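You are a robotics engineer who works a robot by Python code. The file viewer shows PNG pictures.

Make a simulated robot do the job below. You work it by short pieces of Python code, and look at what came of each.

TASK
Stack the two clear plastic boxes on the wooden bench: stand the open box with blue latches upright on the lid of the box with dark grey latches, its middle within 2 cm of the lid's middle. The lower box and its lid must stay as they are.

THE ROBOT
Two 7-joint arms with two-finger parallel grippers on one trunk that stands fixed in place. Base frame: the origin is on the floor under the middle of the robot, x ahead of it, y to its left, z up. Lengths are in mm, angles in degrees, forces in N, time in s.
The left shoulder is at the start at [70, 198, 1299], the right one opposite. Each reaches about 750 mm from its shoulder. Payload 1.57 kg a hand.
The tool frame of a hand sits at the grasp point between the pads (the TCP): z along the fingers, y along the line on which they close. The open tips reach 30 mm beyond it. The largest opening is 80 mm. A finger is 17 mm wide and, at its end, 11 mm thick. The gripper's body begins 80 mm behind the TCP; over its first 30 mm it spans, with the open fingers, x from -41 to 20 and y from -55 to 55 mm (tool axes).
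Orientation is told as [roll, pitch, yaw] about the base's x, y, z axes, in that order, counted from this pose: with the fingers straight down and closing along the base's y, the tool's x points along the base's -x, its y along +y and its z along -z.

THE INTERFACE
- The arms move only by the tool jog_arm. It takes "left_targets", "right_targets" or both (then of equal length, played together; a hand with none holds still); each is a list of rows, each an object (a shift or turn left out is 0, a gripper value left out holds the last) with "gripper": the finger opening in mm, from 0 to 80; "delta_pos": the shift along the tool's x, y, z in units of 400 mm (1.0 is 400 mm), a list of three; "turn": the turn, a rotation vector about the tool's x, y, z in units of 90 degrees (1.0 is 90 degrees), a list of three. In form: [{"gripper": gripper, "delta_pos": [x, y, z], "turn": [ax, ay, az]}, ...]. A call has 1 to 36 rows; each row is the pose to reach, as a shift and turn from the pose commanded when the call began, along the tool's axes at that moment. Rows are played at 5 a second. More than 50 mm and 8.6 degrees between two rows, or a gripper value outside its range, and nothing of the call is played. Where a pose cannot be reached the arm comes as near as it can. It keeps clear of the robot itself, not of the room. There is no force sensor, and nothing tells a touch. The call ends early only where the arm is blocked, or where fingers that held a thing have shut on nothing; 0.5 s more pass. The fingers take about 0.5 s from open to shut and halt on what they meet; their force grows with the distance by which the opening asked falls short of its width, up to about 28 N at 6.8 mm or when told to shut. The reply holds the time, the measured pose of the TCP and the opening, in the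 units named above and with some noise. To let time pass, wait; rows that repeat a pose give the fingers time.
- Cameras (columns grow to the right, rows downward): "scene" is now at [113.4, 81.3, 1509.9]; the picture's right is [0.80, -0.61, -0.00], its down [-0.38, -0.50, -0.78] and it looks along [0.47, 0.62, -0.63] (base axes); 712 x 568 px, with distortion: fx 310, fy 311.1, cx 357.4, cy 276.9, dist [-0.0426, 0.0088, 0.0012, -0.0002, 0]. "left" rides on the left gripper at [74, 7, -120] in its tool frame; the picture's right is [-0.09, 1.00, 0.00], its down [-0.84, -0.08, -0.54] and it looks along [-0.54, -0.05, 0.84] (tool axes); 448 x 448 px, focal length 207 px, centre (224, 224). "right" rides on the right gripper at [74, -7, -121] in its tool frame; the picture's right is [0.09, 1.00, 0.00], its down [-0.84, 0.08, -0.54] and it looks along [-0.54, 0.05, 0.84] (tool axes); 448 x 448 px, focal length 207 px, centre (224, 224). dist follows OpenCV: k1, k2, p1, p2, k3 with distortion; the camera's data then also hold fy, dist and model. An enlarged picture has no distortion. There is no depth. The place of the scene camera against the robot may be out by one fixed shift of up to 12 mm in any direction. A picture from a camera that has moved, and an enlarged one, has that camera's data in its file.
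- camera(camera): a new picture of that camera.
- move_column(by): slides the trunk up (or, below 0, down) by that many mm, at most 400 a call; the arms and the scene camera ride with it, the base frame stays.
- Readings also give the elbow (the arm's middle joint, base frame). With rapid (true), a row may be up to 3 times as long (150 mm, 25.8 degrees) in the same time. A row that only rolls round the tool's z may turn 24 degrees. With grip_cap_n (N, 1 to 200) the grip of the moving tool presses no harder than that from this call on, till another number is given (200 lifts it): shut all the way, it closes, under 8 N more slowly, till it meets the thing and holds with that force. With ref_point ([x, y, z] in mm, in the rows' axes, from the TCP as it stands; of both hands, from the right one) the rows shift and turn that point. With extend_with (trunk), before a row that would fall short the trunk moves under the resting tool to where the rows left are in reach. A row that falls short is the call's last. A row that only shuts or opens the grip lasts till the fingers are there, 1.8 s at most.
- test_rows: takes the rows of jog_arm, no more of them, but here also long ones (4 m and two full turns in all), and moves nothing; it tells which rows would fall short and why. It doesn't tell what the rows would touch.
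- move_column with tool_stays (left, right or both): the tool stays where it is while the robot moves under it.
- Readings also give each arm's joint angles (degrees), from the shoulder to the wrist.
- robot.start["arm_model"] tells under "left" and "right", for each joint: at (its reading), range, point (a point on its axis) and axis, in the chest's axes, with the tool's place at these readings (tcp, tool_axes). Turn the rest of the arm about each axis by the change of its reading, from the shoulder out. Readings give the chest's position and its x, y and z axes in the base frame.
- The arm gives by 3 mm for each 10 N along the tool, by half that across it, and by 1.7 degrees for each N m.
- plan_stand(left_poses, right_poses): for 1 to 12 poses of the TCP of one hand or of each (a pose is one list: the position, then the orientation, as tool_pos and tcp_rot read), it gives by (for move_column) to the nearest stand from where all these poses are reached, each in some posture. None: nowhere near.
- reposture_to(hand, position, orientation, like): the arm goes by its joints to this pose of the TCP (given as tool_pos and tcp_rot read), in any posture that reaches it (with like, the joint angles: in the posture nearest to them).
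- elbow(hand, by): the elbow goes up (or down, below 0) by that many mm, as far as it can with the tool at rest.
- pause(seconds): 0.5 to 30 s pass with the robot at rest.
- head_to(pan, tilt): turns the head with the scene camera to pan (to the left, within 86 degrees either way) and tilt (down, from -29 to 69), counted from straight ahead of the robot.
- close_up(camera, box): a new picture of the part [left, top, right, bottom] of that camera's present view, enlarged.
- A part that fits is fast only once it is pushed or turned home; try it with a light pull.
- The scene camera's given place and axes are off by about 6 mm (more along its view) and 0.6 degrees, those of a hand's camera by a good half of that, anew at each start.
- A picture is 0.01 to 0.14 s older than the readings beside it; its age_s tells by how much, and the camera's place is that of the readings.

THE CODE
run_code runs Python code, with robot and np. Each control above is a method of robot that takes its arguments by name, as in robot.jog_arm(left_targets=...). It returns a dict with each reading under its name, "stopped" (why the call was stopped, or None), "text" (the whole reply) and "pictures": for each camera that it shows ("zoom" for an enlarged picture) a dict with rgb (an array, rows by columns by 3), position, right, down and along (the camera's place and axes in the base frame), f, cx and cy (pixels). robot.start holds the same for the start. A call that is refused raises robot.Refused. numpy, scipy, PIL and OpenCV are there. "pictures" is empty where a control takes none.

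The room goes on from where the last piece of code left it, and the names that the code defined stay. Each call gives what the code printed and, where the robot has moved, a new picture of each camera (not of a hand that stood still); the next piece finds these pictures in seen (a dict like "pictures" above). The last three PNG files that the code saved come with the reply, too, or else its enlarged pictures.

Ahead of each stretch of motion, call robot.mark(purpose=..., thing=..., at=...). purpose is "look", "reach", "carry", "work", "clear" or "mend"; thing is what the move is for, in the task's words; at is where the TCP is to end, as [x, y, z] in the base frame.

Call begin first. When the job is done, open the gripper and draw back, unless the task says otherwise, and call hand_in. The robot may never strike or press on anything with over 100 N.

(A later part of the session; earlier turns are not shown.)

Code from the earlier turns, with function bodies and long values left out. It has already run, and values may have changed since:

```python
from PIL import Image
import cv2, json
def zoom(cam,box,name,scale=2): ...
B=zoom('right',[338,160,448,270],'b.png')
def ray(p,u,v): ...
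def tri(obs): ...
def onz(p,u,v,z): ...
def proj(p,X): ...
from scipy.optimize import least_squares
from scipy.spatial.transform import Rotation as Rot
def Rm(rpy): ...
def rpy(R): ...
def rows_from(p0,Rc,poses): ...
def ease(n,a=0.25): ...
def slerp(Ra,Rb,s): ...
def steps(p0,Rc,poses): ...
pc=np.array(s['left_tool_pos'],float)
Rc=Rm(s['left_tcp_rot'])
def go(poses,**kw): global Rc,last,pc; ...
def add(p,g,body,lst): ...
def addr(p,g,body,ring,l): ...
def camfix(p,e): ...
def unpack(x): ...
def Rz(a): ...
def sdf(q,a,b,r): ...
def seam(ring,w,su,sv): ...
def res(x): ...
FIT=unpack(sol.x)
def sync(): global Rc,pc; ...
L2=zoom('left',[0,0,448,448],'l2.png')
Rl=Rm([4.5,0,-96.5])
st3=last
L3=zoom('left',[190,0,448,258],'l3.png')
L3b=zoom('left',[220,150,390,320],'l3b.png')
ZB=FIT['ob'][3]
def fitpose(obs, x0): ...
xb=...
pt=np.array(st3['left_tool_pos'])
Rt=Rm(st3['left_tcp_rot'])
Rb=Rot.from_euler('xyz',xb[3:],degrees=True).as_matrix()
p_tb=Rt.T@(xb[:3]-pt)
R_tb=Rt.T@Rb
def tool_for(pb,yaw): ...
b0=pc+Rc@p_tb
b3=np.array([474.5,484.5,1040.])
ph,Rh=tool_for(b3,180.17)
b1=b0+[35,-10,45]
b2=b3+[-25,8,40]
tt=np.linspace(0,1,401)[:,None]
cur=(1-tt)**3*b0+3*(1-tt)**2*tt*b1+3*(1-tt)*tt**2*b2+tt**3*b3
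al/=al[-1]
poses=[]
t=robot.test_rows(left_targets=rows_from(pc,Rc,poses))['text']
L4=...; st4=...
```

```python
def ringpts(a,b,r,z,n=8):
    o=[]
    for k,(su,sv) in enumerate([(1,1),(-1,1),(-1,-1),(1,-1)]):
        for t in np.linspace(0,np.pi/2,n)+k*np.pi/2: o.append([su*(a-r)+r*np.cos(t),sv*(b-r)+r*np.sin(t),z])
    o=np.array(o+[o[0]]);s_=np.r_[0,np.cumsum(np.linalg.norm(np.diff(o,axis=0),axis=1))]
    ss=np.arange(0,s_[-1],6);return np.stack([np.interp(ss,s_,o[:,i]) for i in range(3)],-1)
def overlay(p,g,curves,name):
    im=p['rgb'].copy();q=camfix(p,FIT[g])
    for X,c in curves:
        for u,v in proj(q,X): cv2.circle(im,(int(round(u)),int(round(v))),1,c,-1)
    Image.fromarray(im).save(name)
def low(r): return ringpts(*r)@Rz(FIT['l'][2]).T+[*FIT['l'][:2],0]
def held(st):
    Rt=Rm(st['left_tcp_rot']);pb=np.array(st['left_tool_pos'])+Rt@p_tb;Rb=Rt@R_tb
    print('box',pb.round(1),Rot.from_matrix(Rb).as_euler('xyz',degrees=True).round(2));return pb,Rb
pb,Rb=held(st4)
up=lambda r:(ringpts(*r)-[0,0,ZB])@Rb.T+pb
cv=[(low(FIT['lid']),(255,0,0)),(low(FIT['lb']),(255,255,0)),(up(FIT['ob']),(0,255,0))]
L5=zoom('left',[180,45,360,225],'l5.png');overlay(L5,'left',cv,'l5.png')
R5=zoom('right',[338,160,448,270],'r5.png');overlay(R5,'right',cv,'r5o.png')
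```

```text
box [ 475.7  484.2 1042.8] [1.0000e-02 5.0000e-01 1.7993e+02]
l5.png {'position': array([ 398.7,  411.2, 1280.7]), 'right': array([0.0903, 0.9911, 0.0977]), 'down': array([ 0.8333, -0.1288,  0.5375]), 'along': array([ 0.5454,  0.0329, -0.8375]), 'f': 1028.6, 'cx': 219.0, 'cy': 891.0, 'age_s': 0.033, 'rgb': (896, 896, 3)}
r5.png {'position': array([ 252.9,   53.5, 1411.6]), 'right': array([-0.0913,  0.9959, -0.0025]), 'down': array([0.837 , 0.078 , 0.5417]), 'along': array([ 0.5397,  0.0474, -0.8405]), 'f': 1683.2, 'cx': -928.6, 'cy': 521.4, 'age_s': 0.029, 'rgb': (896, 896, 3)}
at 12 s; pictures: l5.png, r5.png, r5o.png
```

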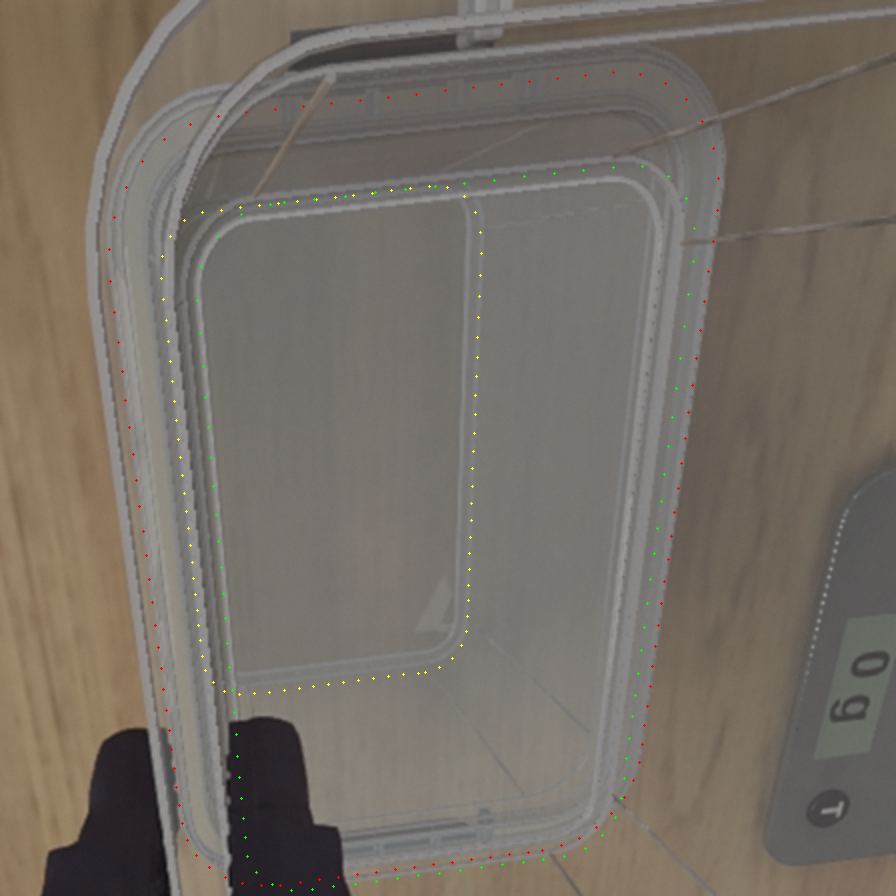

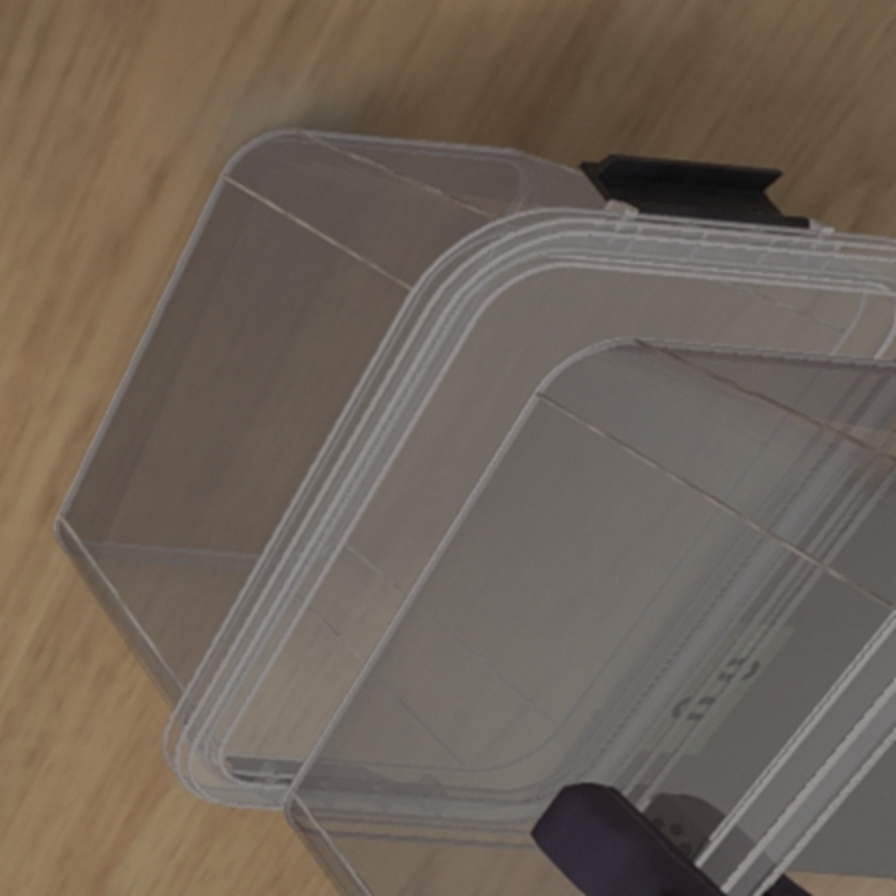

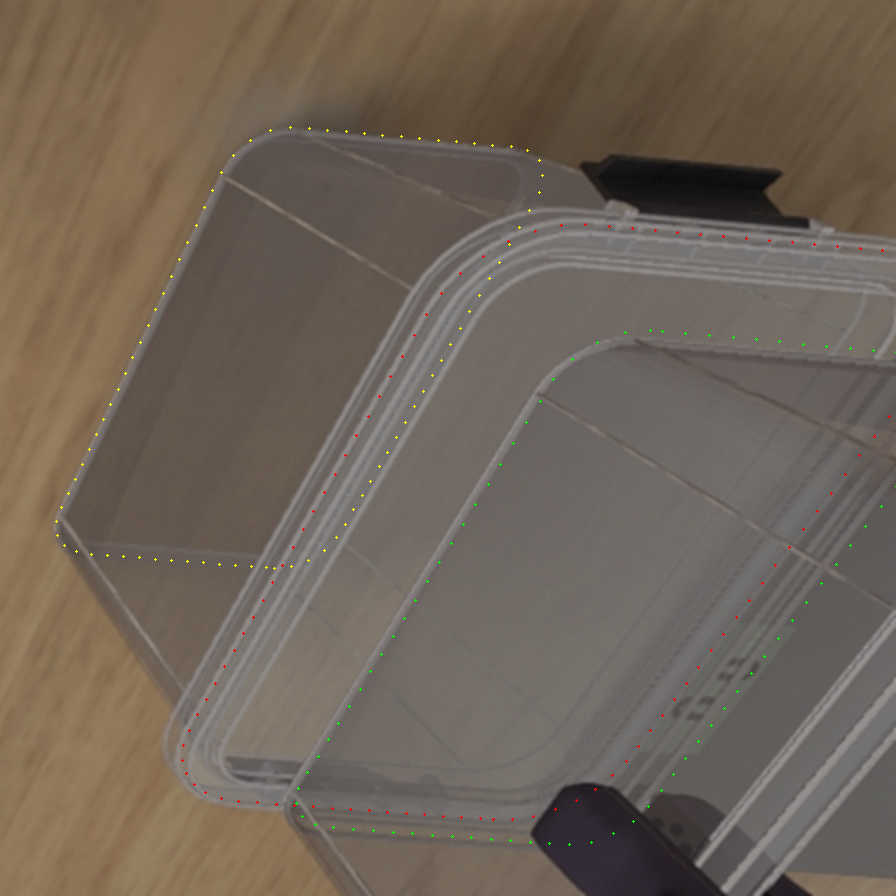

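```python
sync()
pp,Rp=tool_for([471.7,484.6,1015.8],180.17)
print(pp,rpy(Rp))
robot.mark(purpose='carry',thing='open box with blue latches',at=pp.round(1).tolist())
poses=[]
for u in [0.15,0.45,0.72,0.9,1.0]:
    w=min(1,u/0.6);p=pc+(pp-pc)*[w,w,u];poses.append((p,slerp(Rc,Rp,w),None))
r=go(poses);st5=last
pb,Rb=held(st5)
cv=[(low(FIT['lid']),(255,0,0)),(low(FIT['lb']),(255,255,0)),(up(FIT['ob']),(0,255,0))]
L6=zoom('left',[190,0,448,258],'l6.png')
L6b=zoom('left',[180,45,360,225],'l6b.png')
R6=zoom('right',[338,160,448,270],'r6.png');overlay(R6,'right',cv,'r6.png')
```

```text
[ 472.32734155  418.53628476 1133.01104387] [ 5.51258052e+00 -2.95189494e-03  3.37212779e-01]
clock: 13.4
left_tool_pos: [471.1, 417.0, 1136.0]
left_tcp_rot: [5.9, 0.1, 0.5]
left_opening: 8.5
left_joint angles: [118.4, -13.8, 112.8, 92.2, 59.9, 69.7, 112.1]
left_elbow: [295.0, 165.0, 1407.0]
right_tool_pos: [326.0, 58.2, 1290.2]
right_tcp_rot: [-0.1, 0.2, 0.1]
right_opening: 80.0
right_joint angles: [120.7, 12.7, -76.2, 103.6, 124.5, -100.9, 98.0]
right_elbow: [279.7, -226.5, 1430.9]
left joints allow a turn about the tool's z of: [310.0, 0.0]
trunk travel left (down, up): [-872.0, 68.0]
chest position: [2.9, 0.9, 1298.8]
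chest axes: [[1.0, 0.0, -0.0021], [0.0, 1.0, -0.0001], [0.0021, 0.0001, 1.0]]
head pan, tilt: [52.7, 38.7]
cmd [ 472.3  418.5 1133. ] [ 5.5 -0.   0.3]
box [ 470.1  483.9 1019.2] [-3.9000e-01 -1.0000e-01 -1.7967e+02]
l6.png {'position': array([ 399.8,  410.7, 1255.5]), 'right': array([0.0822, 0.9911, 0.1043]), 'down': array([ 0.8381, -0.1253,  0.5309]), 'along': array([ 0.5393,  0.0437, -0.841 ]), 'f': 717.6, 'cx': 118.0, 'cy': 778.0, 'age_s': 0.051, 'rgb': (896, 896, 3)}
l6b.png {'position': array([ 399.8,  410.7, 1255.5]), 'right': array([0.0822, 0.9911, 0.1043]), 'down': array([ 0.8381, -0.1253,  0.5309]), 'along': array([ 0.5393,  0.0437, -0.841 ]), 'f': 1028.6, 'cx': 219.0, 'cy': 891.0, 'age_s': 0.051, 'rgb': (896, 896, 3)}
r6.png {'position': array([ 251.9,   51.8, 1410.5]), 'right': array([-9.110e-02,  9.959e-01,  1.000e-04]), 'down': array([0.8373, 0.0765, 0.5414]), 'along': array([ 0.5392,  0.0494, -0.8407]), 'f': 1683.2, 'cx': -928.6, 'cy': 521.4, 'age_s': 0.046, 'rgb': (896, 896, 3)}
at 13 s; pictures: scene, left, l6.png, l6b.png, r6.png
```

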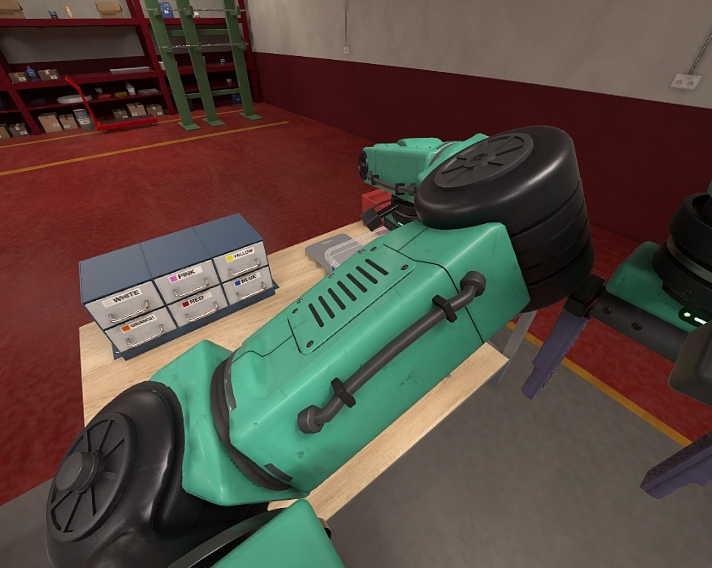

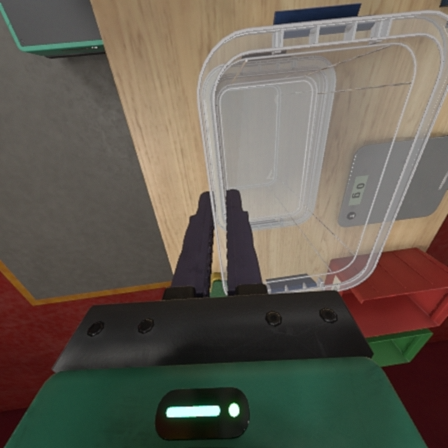

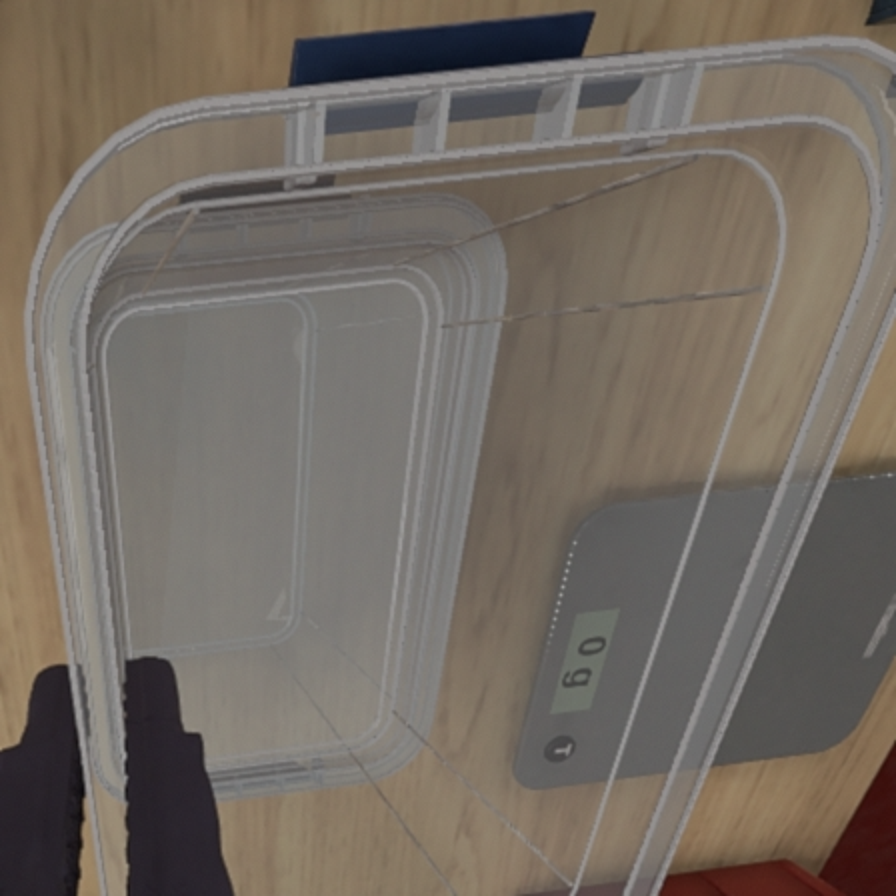

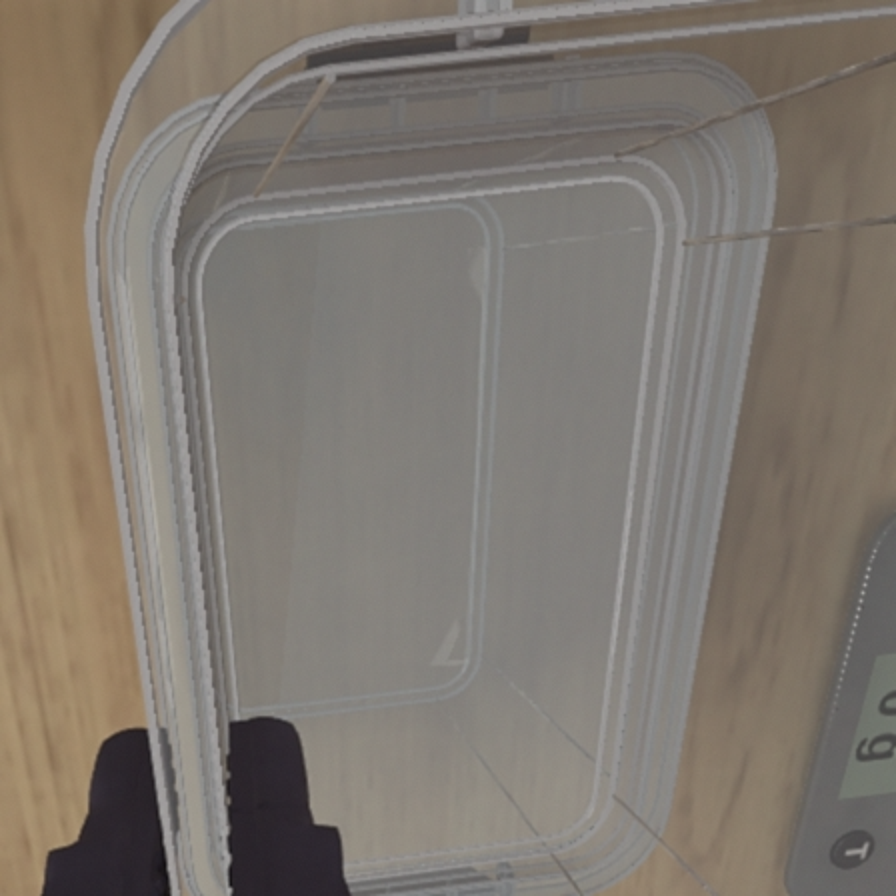

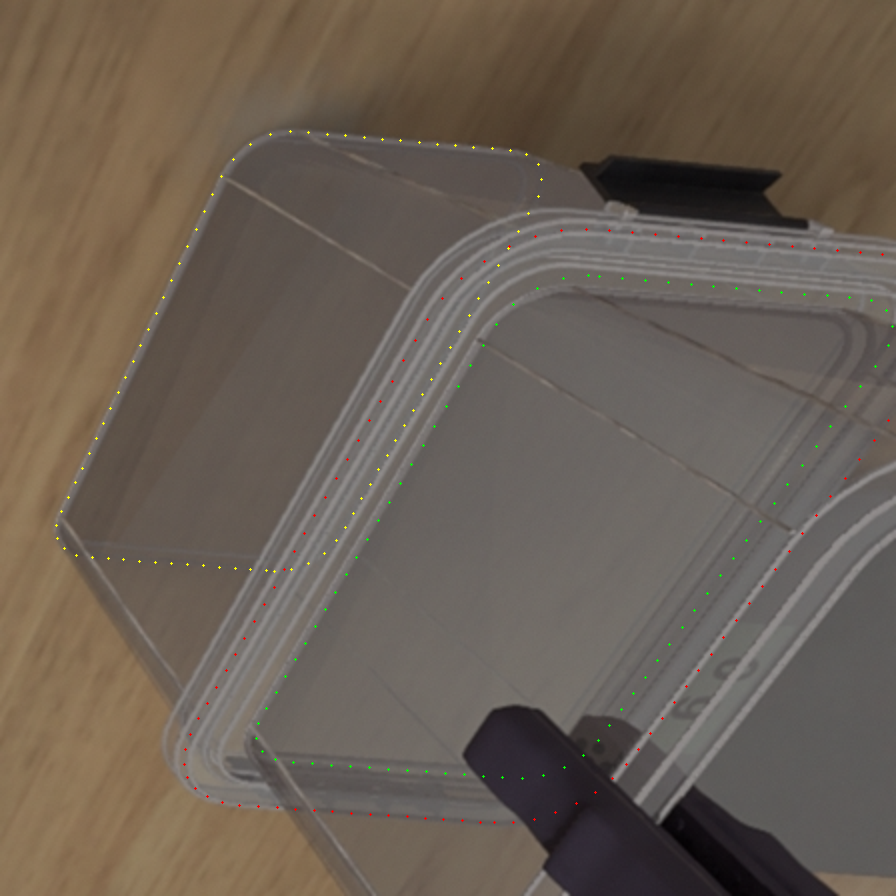

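```python
def shift(a,b,box):
    x0,y0,x1,y1=box
    f=lambda p:cv2.cvtColor(p['rgb'][y0:y1,x0:x1],cv2.COLOR_RGB2GRAY).astype(np.float32)
    W=np.eye(2,3,dtype=np.float32);cc,W=cv2.findTransformECC(f(a),f(b),W,cv2.MOTION_TRANSLATION);return round(cc,3),W[:,2].round(2)
print(shift(L4,L6,(520,20,800,200)),shift(L4,L6,(270,20,450,150)))
print('lower box in right cam',shift(R5,R6,(560,140,850,235)),shift(R5,R6,(150,650,220,820)))
xl=fitpose([(L6b,'left',[('L',-1,1,(503,247),None),('L',1,1,(483,655),None),('S',1,1,(443,701),None),('S',-1,1,(455,192),None)]),(R6,'right',[('L',-1,-1,(224,178),None),('S',-1,-1,(306,136),None),('L',1,-1,(61,518),None)])],[474,484,900,0,0,0])
xu=fitpose([(L6b,'left',[('L',-1,1,(683,244),None),('L',1,1,(612,795),None),('S',1,1,(549,853),None),('S',-1,1,(613,157),None)]),(R6,'right',[('L',-1,-1,(478,340),None),('S',-1,-1,(575,289),None),('L',1,-1,(249,729),None)])],[474,484,1016,0,0,0])
print(xu-xl)
X=zoom('right',[358,180,408,230],'x.png');Y=zoom('left',[290,50,350,110],'y.png');Z=zoom('right',[350,225,400,275],'z.png')
```

```text
(0.979, array([ 0.35, -0.68], dtype=float32)) (0.993, array([-0.16, -0.36], dtype=float32))
lower box in right cam (0.998, array([-0.72,  0.81], dtype=float32)) (0.989, array([-0.68, -0.56], dtype=float32))
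[4.7434e+02 4.8562e+02 9.0224e+02 1.2000e+00 1.5500e+00 8.4000e-01] rms 0.7
[4.7334e+02 4.8234e+02 1.0193e+03 2.4000e-01 8.3000e-01 1.0300e+00] rms 0.45
[ -0.99873622  -3.27579418 117.05714011  -0.96049762  -0.71293879
   0.18976018]
x.png {'position': array([ 251.9,   51.8, 1410.5]), 'right': array([-9.110e-02,  9.959e-01,  1.000e-04]), 'down': array([0.8373, 0.0765, 0.5414]), 'along': array([ 0.5392,  0.0494, -0.8407]), 'f': 3703.2, 'cx': -2401.2, 'cy': 788.4, 'age_s': 0.046, 'rgb': (896, 896, 3)}
y.png {'position': array([ 399.8,  410.7, 1255.5]), 'right': array([0.0822, 0.9911, 0.1043]), 'down': array([ 0.8381, -0.1253,  0.5309]), 'along': array([ 0.5393,  0.0437, -0.841 ]), 'f': 3086.0, 'cx': -985.6, 'cy': 2598.4, 'age_s': 0.051, 'rgb': (896, 896, 3)}
z.png {'position': array([ 251.9,   51.8, 1410.5]), 'right': array([-9.110e-02,  9.959e-01,  1.000e-04]), 'down': array([0.8373, 0.0765, 0.5414]), 'along': array([ 0.5392,  0.0494, -0.8407]), 'f': 3703.2, 'cx': -2258.0, 'cy': -18.0, 'age_s': 0.046, 'rgb': (896, 896, 3)}
at 13 s; pictures: x.png, y.png, z.png
```

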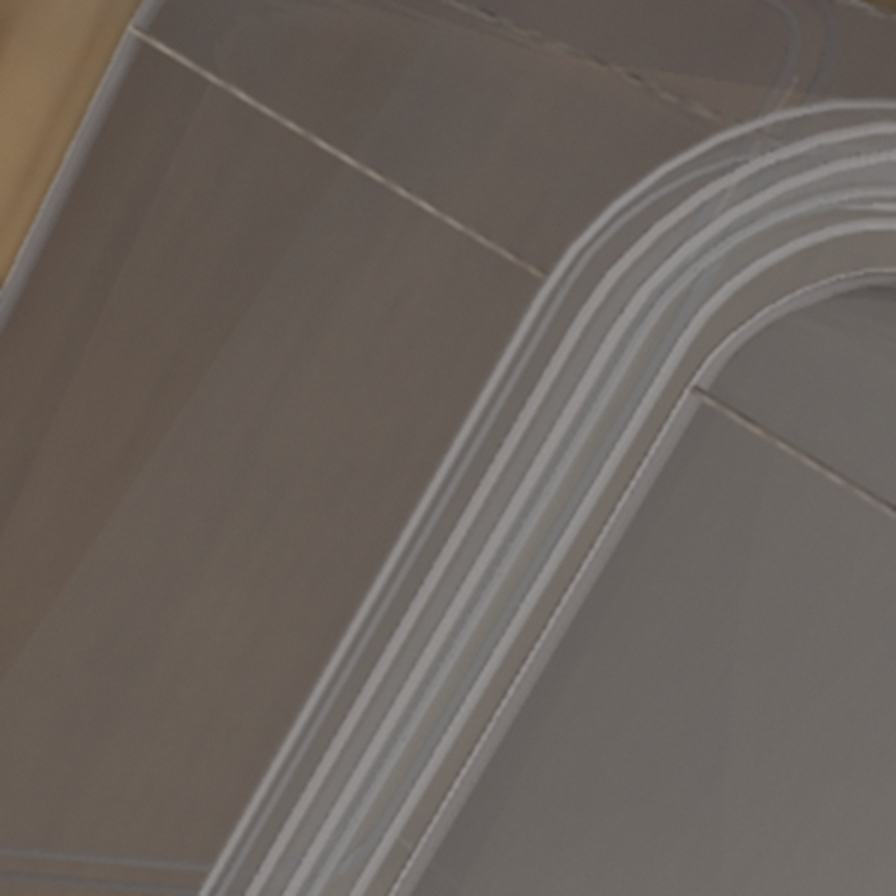

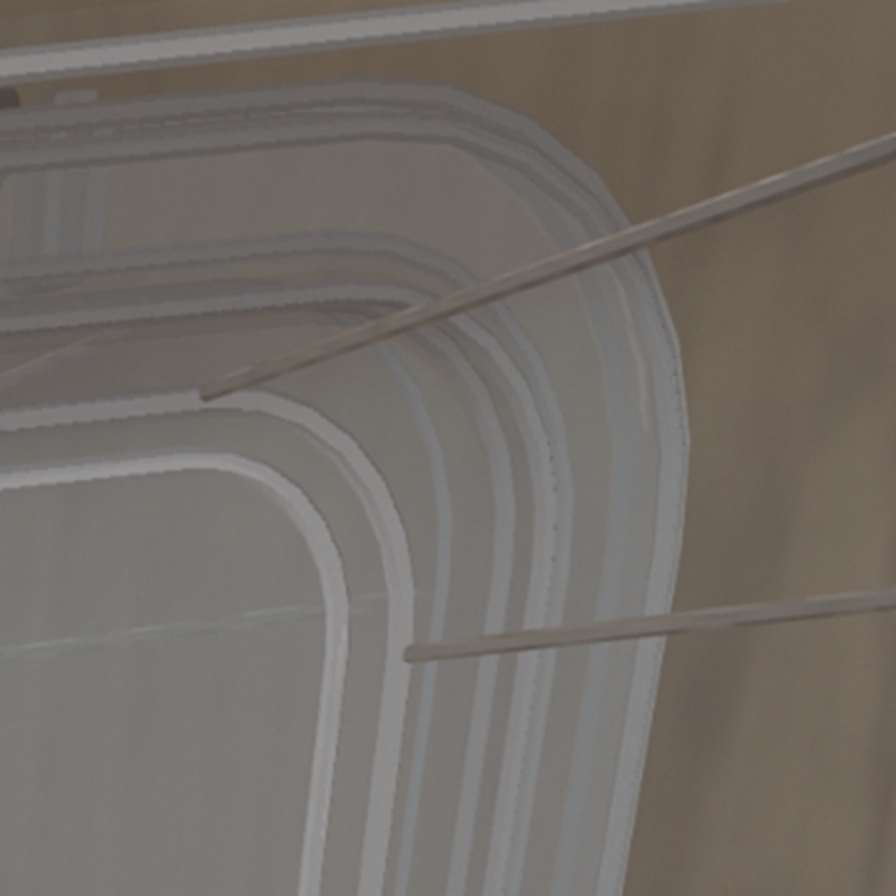

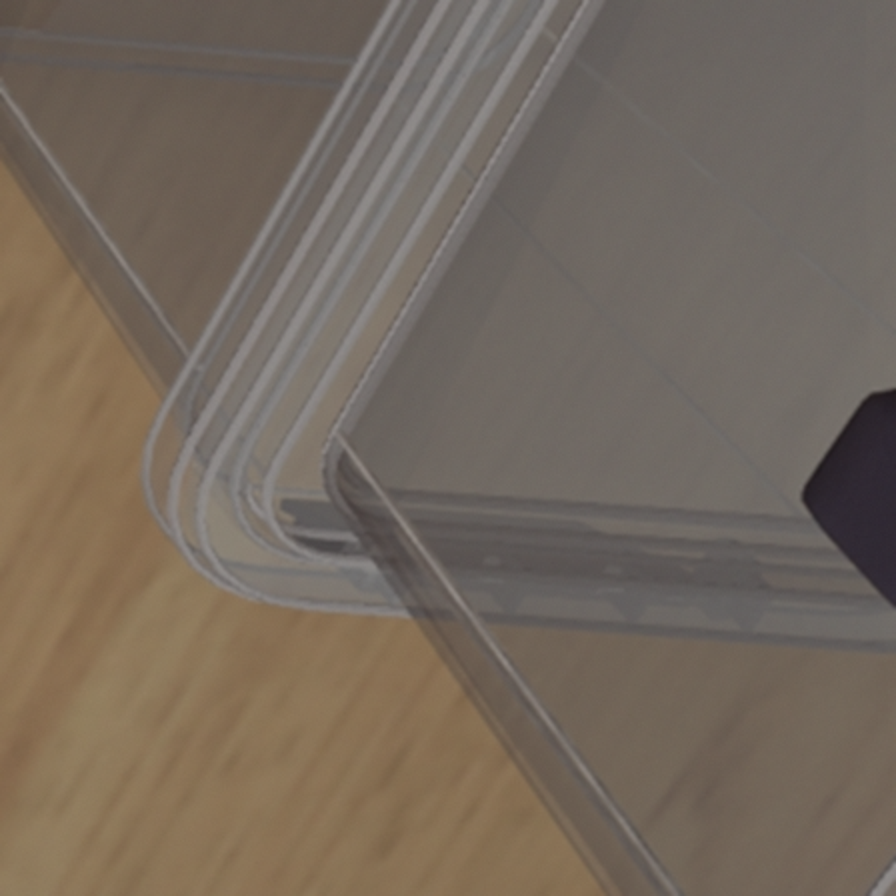

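```python
r=go([(pc+[0,0.6,-3.2],Rc,None)]);st6=last
L7=zoom('left',[190,0,448,258],'l7.png')
R7=zoom('right',[338,160,448,270],'r7.png')
Y2=zoom('left',[290,50,350,110],'y2.png')
print(shift(L6,L7,(520,20,800,200)),shift(L6,L7,(270,20,450,150)))
print('lower',shift(R6,R7,(560,140,850,235)),'upper',shift(R6,R7,(700,450,890,700)),'finger',shift(R6,R7,(440,680,620,860)))
```

```text
clock: 13.9
left_tool_pos: [471.1, 416.9, 1135.9]
left_tcp_rot: [6.0, 0.1, 0.5]
left_opening: 8.5
left_joint angles: [118.1, -13.6, 112.7, 91.9, 60.0, 69.7, 112.2]
left_elbow: [294.0, 162.6, 1407.7]
right_tool_pos: [324.5, 57.2, 1290.1]
right_tcp_rot: [0.0, 0.2, 0.1]
right_opening: 80.0
right_joint angles: [120.6, 12.7, -76.3, 103.5, 124.5, -100.9, 98.0]
right_elbow: [282.4, -227.2, 1431.7]
left joints allow a turn about the tool's z of: [310.0, 0.0]
trunk travel left (down, up): [-872.0, 68.0]
chest position: [2.5, -0.6, 1298.2]
chest axes: [[1.0, 0.0, -0.0015], [0.0, 1.0, 0.0007], [0.0015, -0.0007, 1.0]]
head pan, tilt: [52.7, 38.7]
cmd [ 472.3  419.1 1129.8] [ 5.5 -0.   0.3]
l7.png {'position': array([ 399.2,  410.9, 1255. ]), 'right': array([0.0819, 0.9911, 0.1056]), 'down': array([ 0.8381, -0.1258,  0.5309]), 'along': array([ 0.5394,  0.0451, -0.8408]), 'f': 717.6, 'cx': 118.0, 'cy': 778.0, 'age_s': 0.051, 'rgb': (896, 896, 3)}
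r7.png {'position': array([ 251.6,   50. , 1410.8]), 'right': array([-9.200e-02,  9.958e-01,  1.000e-04]), 'down': array([0.8377, 0.0774, 0.5406]), 'along': array([ 0.5384,  0.0498, -0.8413]), 'f': 1683.2, 'cx': -928.6, 'cy': 521.4, 'age_s': 0.047, 'rgb': (896, 896, 3)}
y2.png {'position': array([ 399.2,  410.9, 1255. ]), 'right': array([0.0819, 0.9911, 0.1056]), 'down': array([ 0.8381, -0.1258,  0.5309]), 'along': array([ 0.5394,  0.0451, -0.8408]), 'f': 3086.0, 'cx': -985.6, 'cy': 2598.4, 'age_s': 0.051, 'rgb': (896, 896, 3)}
(0.992, array([ 0.27, -0.28], dtype=float32)) (0.998, array([ 0.  , -0.22], dtype=float32))
lower (0.991, array([1.  , 0.35], dtype=float32)) upper (0.981, array([0.77, 0.2 ], dtype=float32)) finger (0.999, array([ 1.11, -0.09], dtype=float32))
at 14 s; pictures: scene, l7.png, r7.png, y2.png
```

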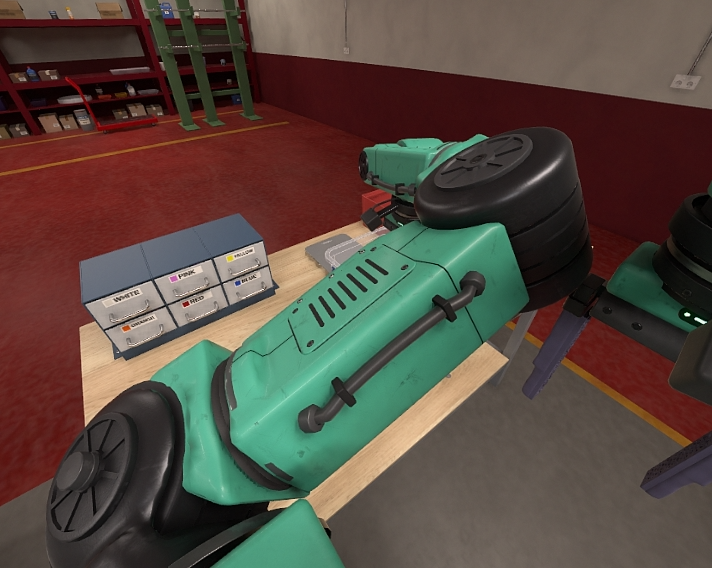

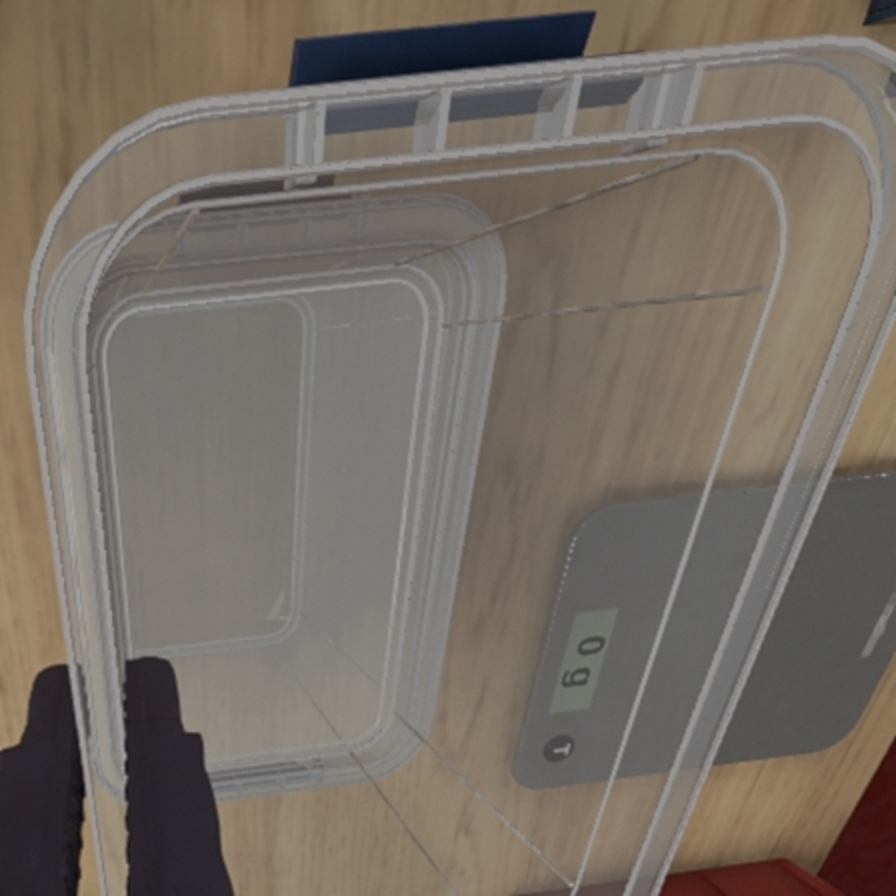

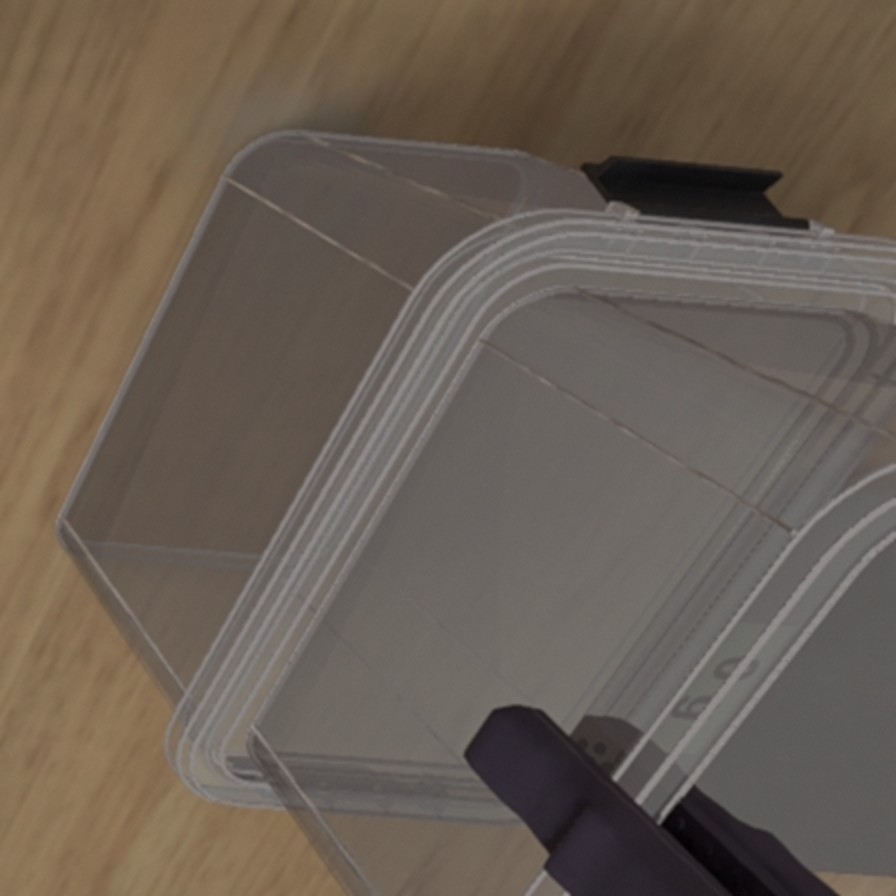

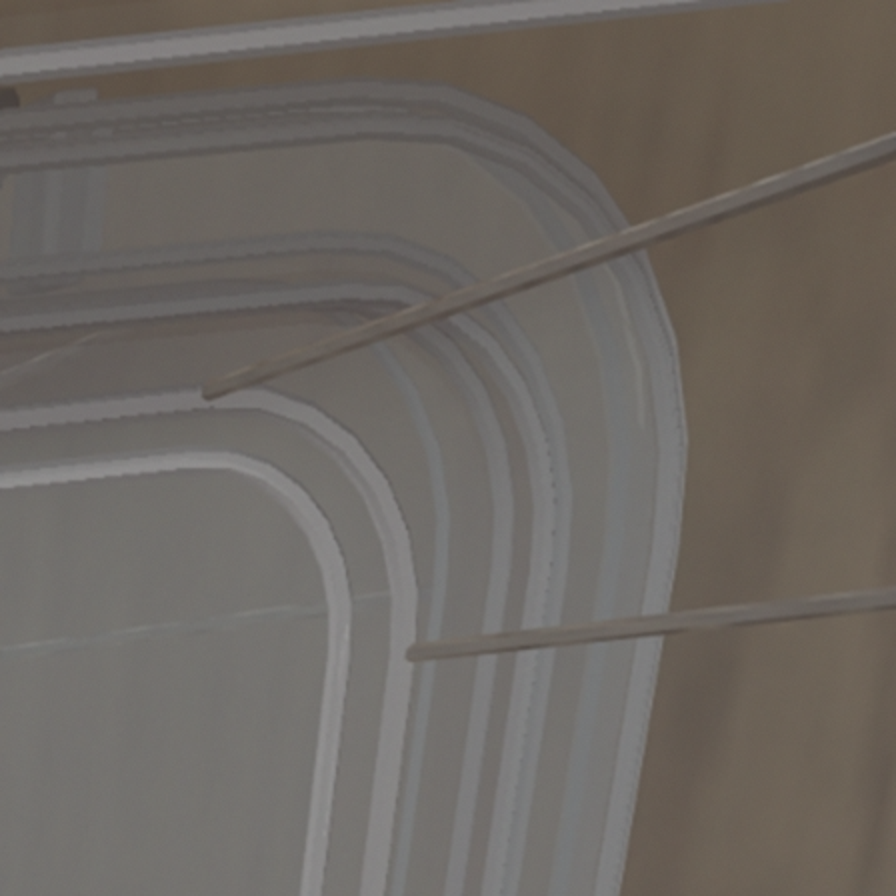

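```python
p1=pc+[-0.5,-1,4.5];pe=np.array([410,400,1270.])
robot.mark(purpose='clear',thing='open box with blue latches',at=pe.tolist())
poses=[(p1,Rc,36),(p1,Rc,36),(p1,Rc,36)]
c1=p1+[0,0,75];c2=p1+[0,-4,105]
cur=(1-tt)**3*p1+3*(1-tt)**2*tt*c1+3*(1-tt)*tt**2*c2+tt**3*pe
al=np.r_[0,np.cumsum(np.linalg.norm(np.diff(cur,axis=0),axis=1))];al/=al[-1]
poses=[(p1,Rc,None),(p1,Rc,40)]
for u in ease(9,0.35):
    p=np.array([np.interp(u,al,cur[:,i]) for i in range(3)])
    poses.append((p,Rc,40 if p[2]<1195 else 80))
print([(p[0].round(),p[2]) for p in poses])
t=robot.test_rows(left_targets=rows_from(pc,Rc,poses))['text'];print(t)
if 'every row is in reach' in t:
    r=go(poses)
    L8=zoom('left',[190,120,350,280],'l8.png')
    R8=zoom('right',[338,160,448,270],'r8.png')
    R8b=zoom('right',[288,160,448,320],'r8b.png')
```

```text
[(array([ 472.,  418., 1134.]), None), (array([ 472.,  418., 1134.]), 40), (array([ 472.,  418., 1139.]), 40), (array([ 472.,  418., 1152.]), 40), (array([ 471.,  418., 1174.]), 40), (array([ 469.,  416., 1202.]), 80), (array([ 460.,  413., 1228.]), 80), (array([ 443.,  408., 1249.]), 80), (array([ 425.,  404., 1262.]), 80), (array([ 414.,  401., 1268.]), 80), (array([ 410.,  400., 1270.]), 80)]
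every row is in reach
clock: 17.0
left_tool_pos: [410.6, 400.7, 1270.8]
left_tcp_rot: [5.4, 0.1, 0.6]
left_opening: 79.5
left_joint angles: [149.4, -13.8, 119.1, 96.3, 30.9, 76.0, 119.3]
left_elbow: [209.7, 162.7, 1506.5]
right_tool_pos: [326.8, 59.3, 1287.9]
right_tcp_rot: [-0.1, 0.2, 0.1]
right_opening: 80.0
right_joint angles: [120.5, 12.6, -76.3, 103.6, 124.4, -100.8, 98.0]
right_elbow: [283.5, -224.2, 1431.4]
left joints allow a turn about the tool's z of: [320.0, -50.0]
trunk travel left (down, up): [-872.0, 68.0]
chest position: [2.9, 1.5, 1299.1]
chest axes: [[1.0, 0.0, -0.0024], [0.0, 1.0, -0.0009], [0.0024, 0.0009, 1.0]]
head pan, tilt: [52.7, 38.7]
cmd [ 410.  400. 1270.] [ 5.5 -0.   0.3]
l8.png {'position': array([ 337.2,  394. , 1390.8]), 'right': array([0.083 , 0.9921, 0.0941]), 'down': array([ 0.8376, -0.1206,  0.5329]), 'along': array([ 0.5401,  0.0347, -0.841 ]), 'f': 1157.2, 'cx': 190.4, 'cy': 582.4, 'age_s': 0.047, 'rgb': (896, 896, 3)}
r8.png {'position': array([ 252.3,   53.2, 1410.4]), 'right': array([-0.0932,  0.9957, -0.0025]), 'down': array([0.8387, 0.0798, 0.5387]), 'along': array([ 0.5367,  0.048 , -0.8425]), 'f': 1683.2, 'cx': -928.6, 'cy': 521.4, 'age_s': 0.043, 'rgb': (896, 896, 3)}
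r8b.png {'position': array([ 252.3,   53.2, 1410.4]), 'right': array([-0.0932,  0.9957, -0.0025]), 'down': array([0.8387, 0.0798, 0.5387]), 'along': array([ 0.5367,  0.048 , -0.8425]), 'f': 1157.2, 'cx': -358.4, 'cy': 358.4, 'age_s': 0.043, 'rgb': (896, 896, 3)}
at 17 s; pictures: scene, left, l8.png, r8.png, r8b.png
```

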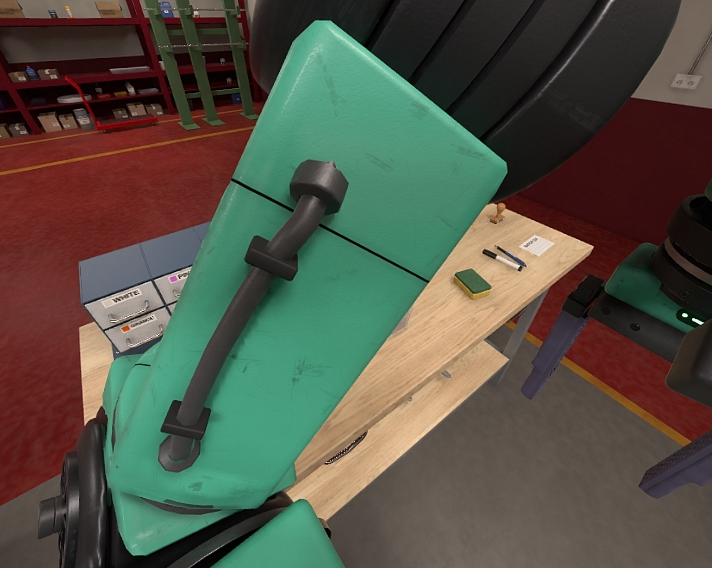

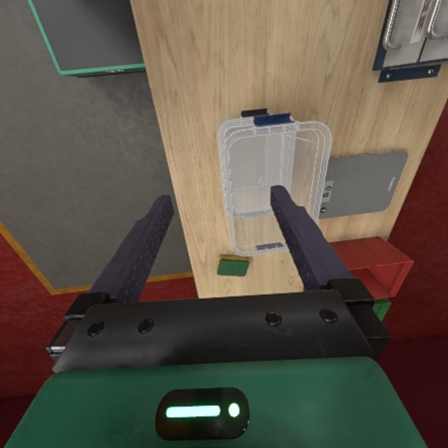

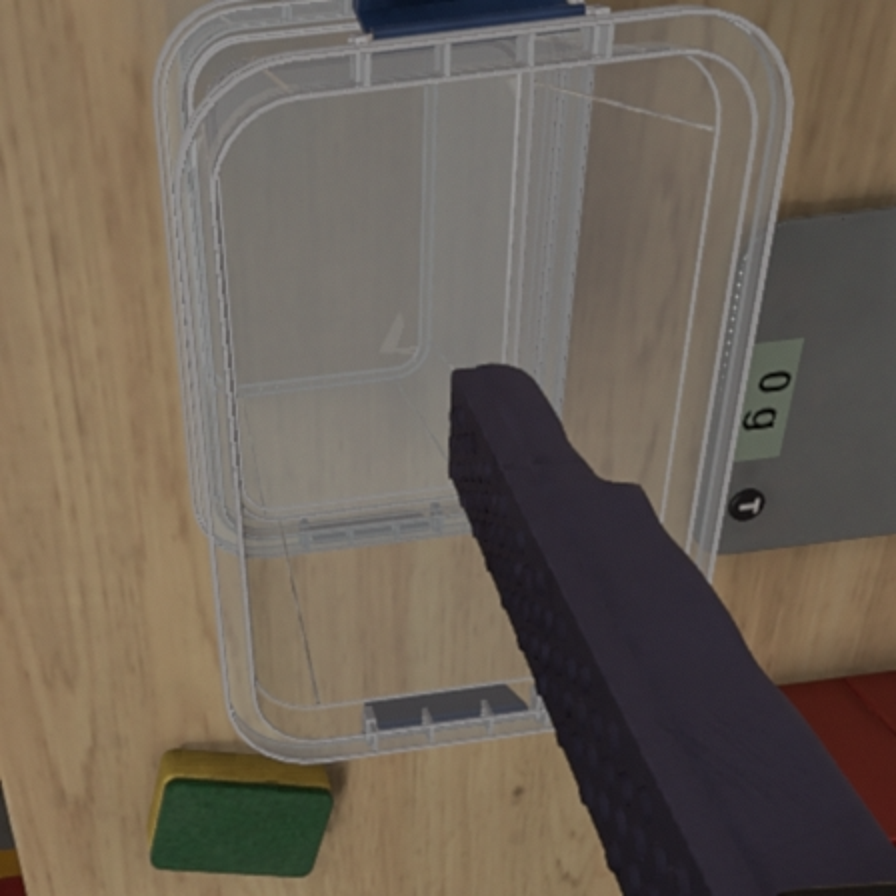

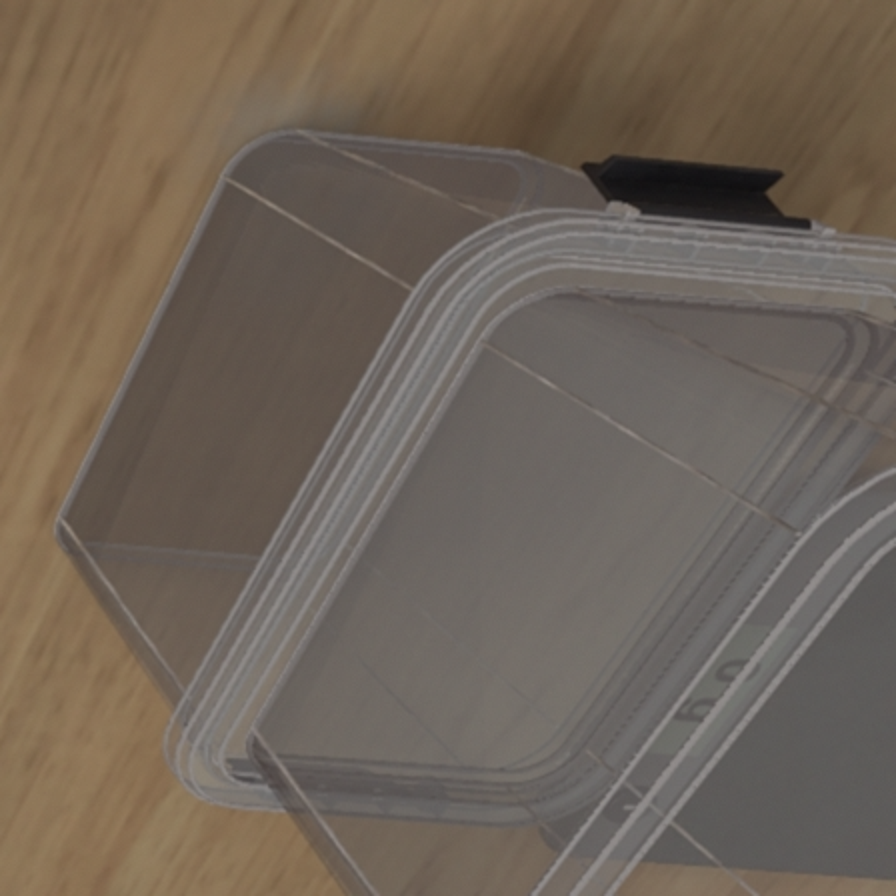

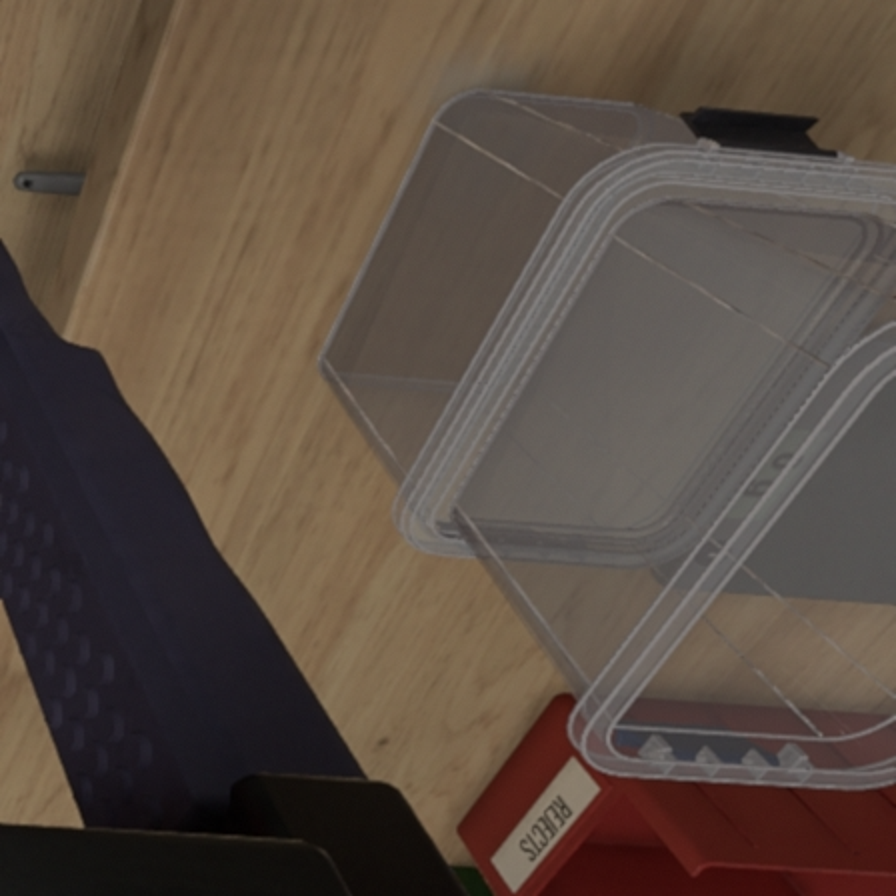

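```python
xu=fitpose([(L8,'left',[('L',-1,1,None,(715,130)),('S',1,-1,None,(319,706))]),(R8,'right',[('L',-1,-1,(481,342),(799,533)),('S',-1,-1,(578,290),None),('L',1,-1,(250,730),None)]),(R8b,'right',[('S',1,1,None,(824,738))])],[474,484,1018,0,0,0])
print('offset from lid middle',(xu[:2]-FIT['l'][:2]).round(1))
print('lower box vs start (px, ~0.4 mm each)',shift(B,R8,(560,140,850,235)),shift(B,R8,(150,650,220,820)),shift(B,R8,(180,110,360,230)))
```

```text
[ 4.72590e+02  4.83450e+02  1.01799e+03  1.90000e-01 -1.80000e-01
  4.30000e-01] rms 0.43
offset from lid middle [-1.9 -1.1]
lower box vs start (px, ~0.4 mm each) (0.969, array([4.03, 1.48], dtype=float32)) (0.832, array([2.39, 1.89], dtype=float32)) (0.932, array([2.39, 1.48], dtype=float32))
at 17 s; pictures: none, as the robot has not moved
```

Request:
hand_in()

```text
Handed in.
```

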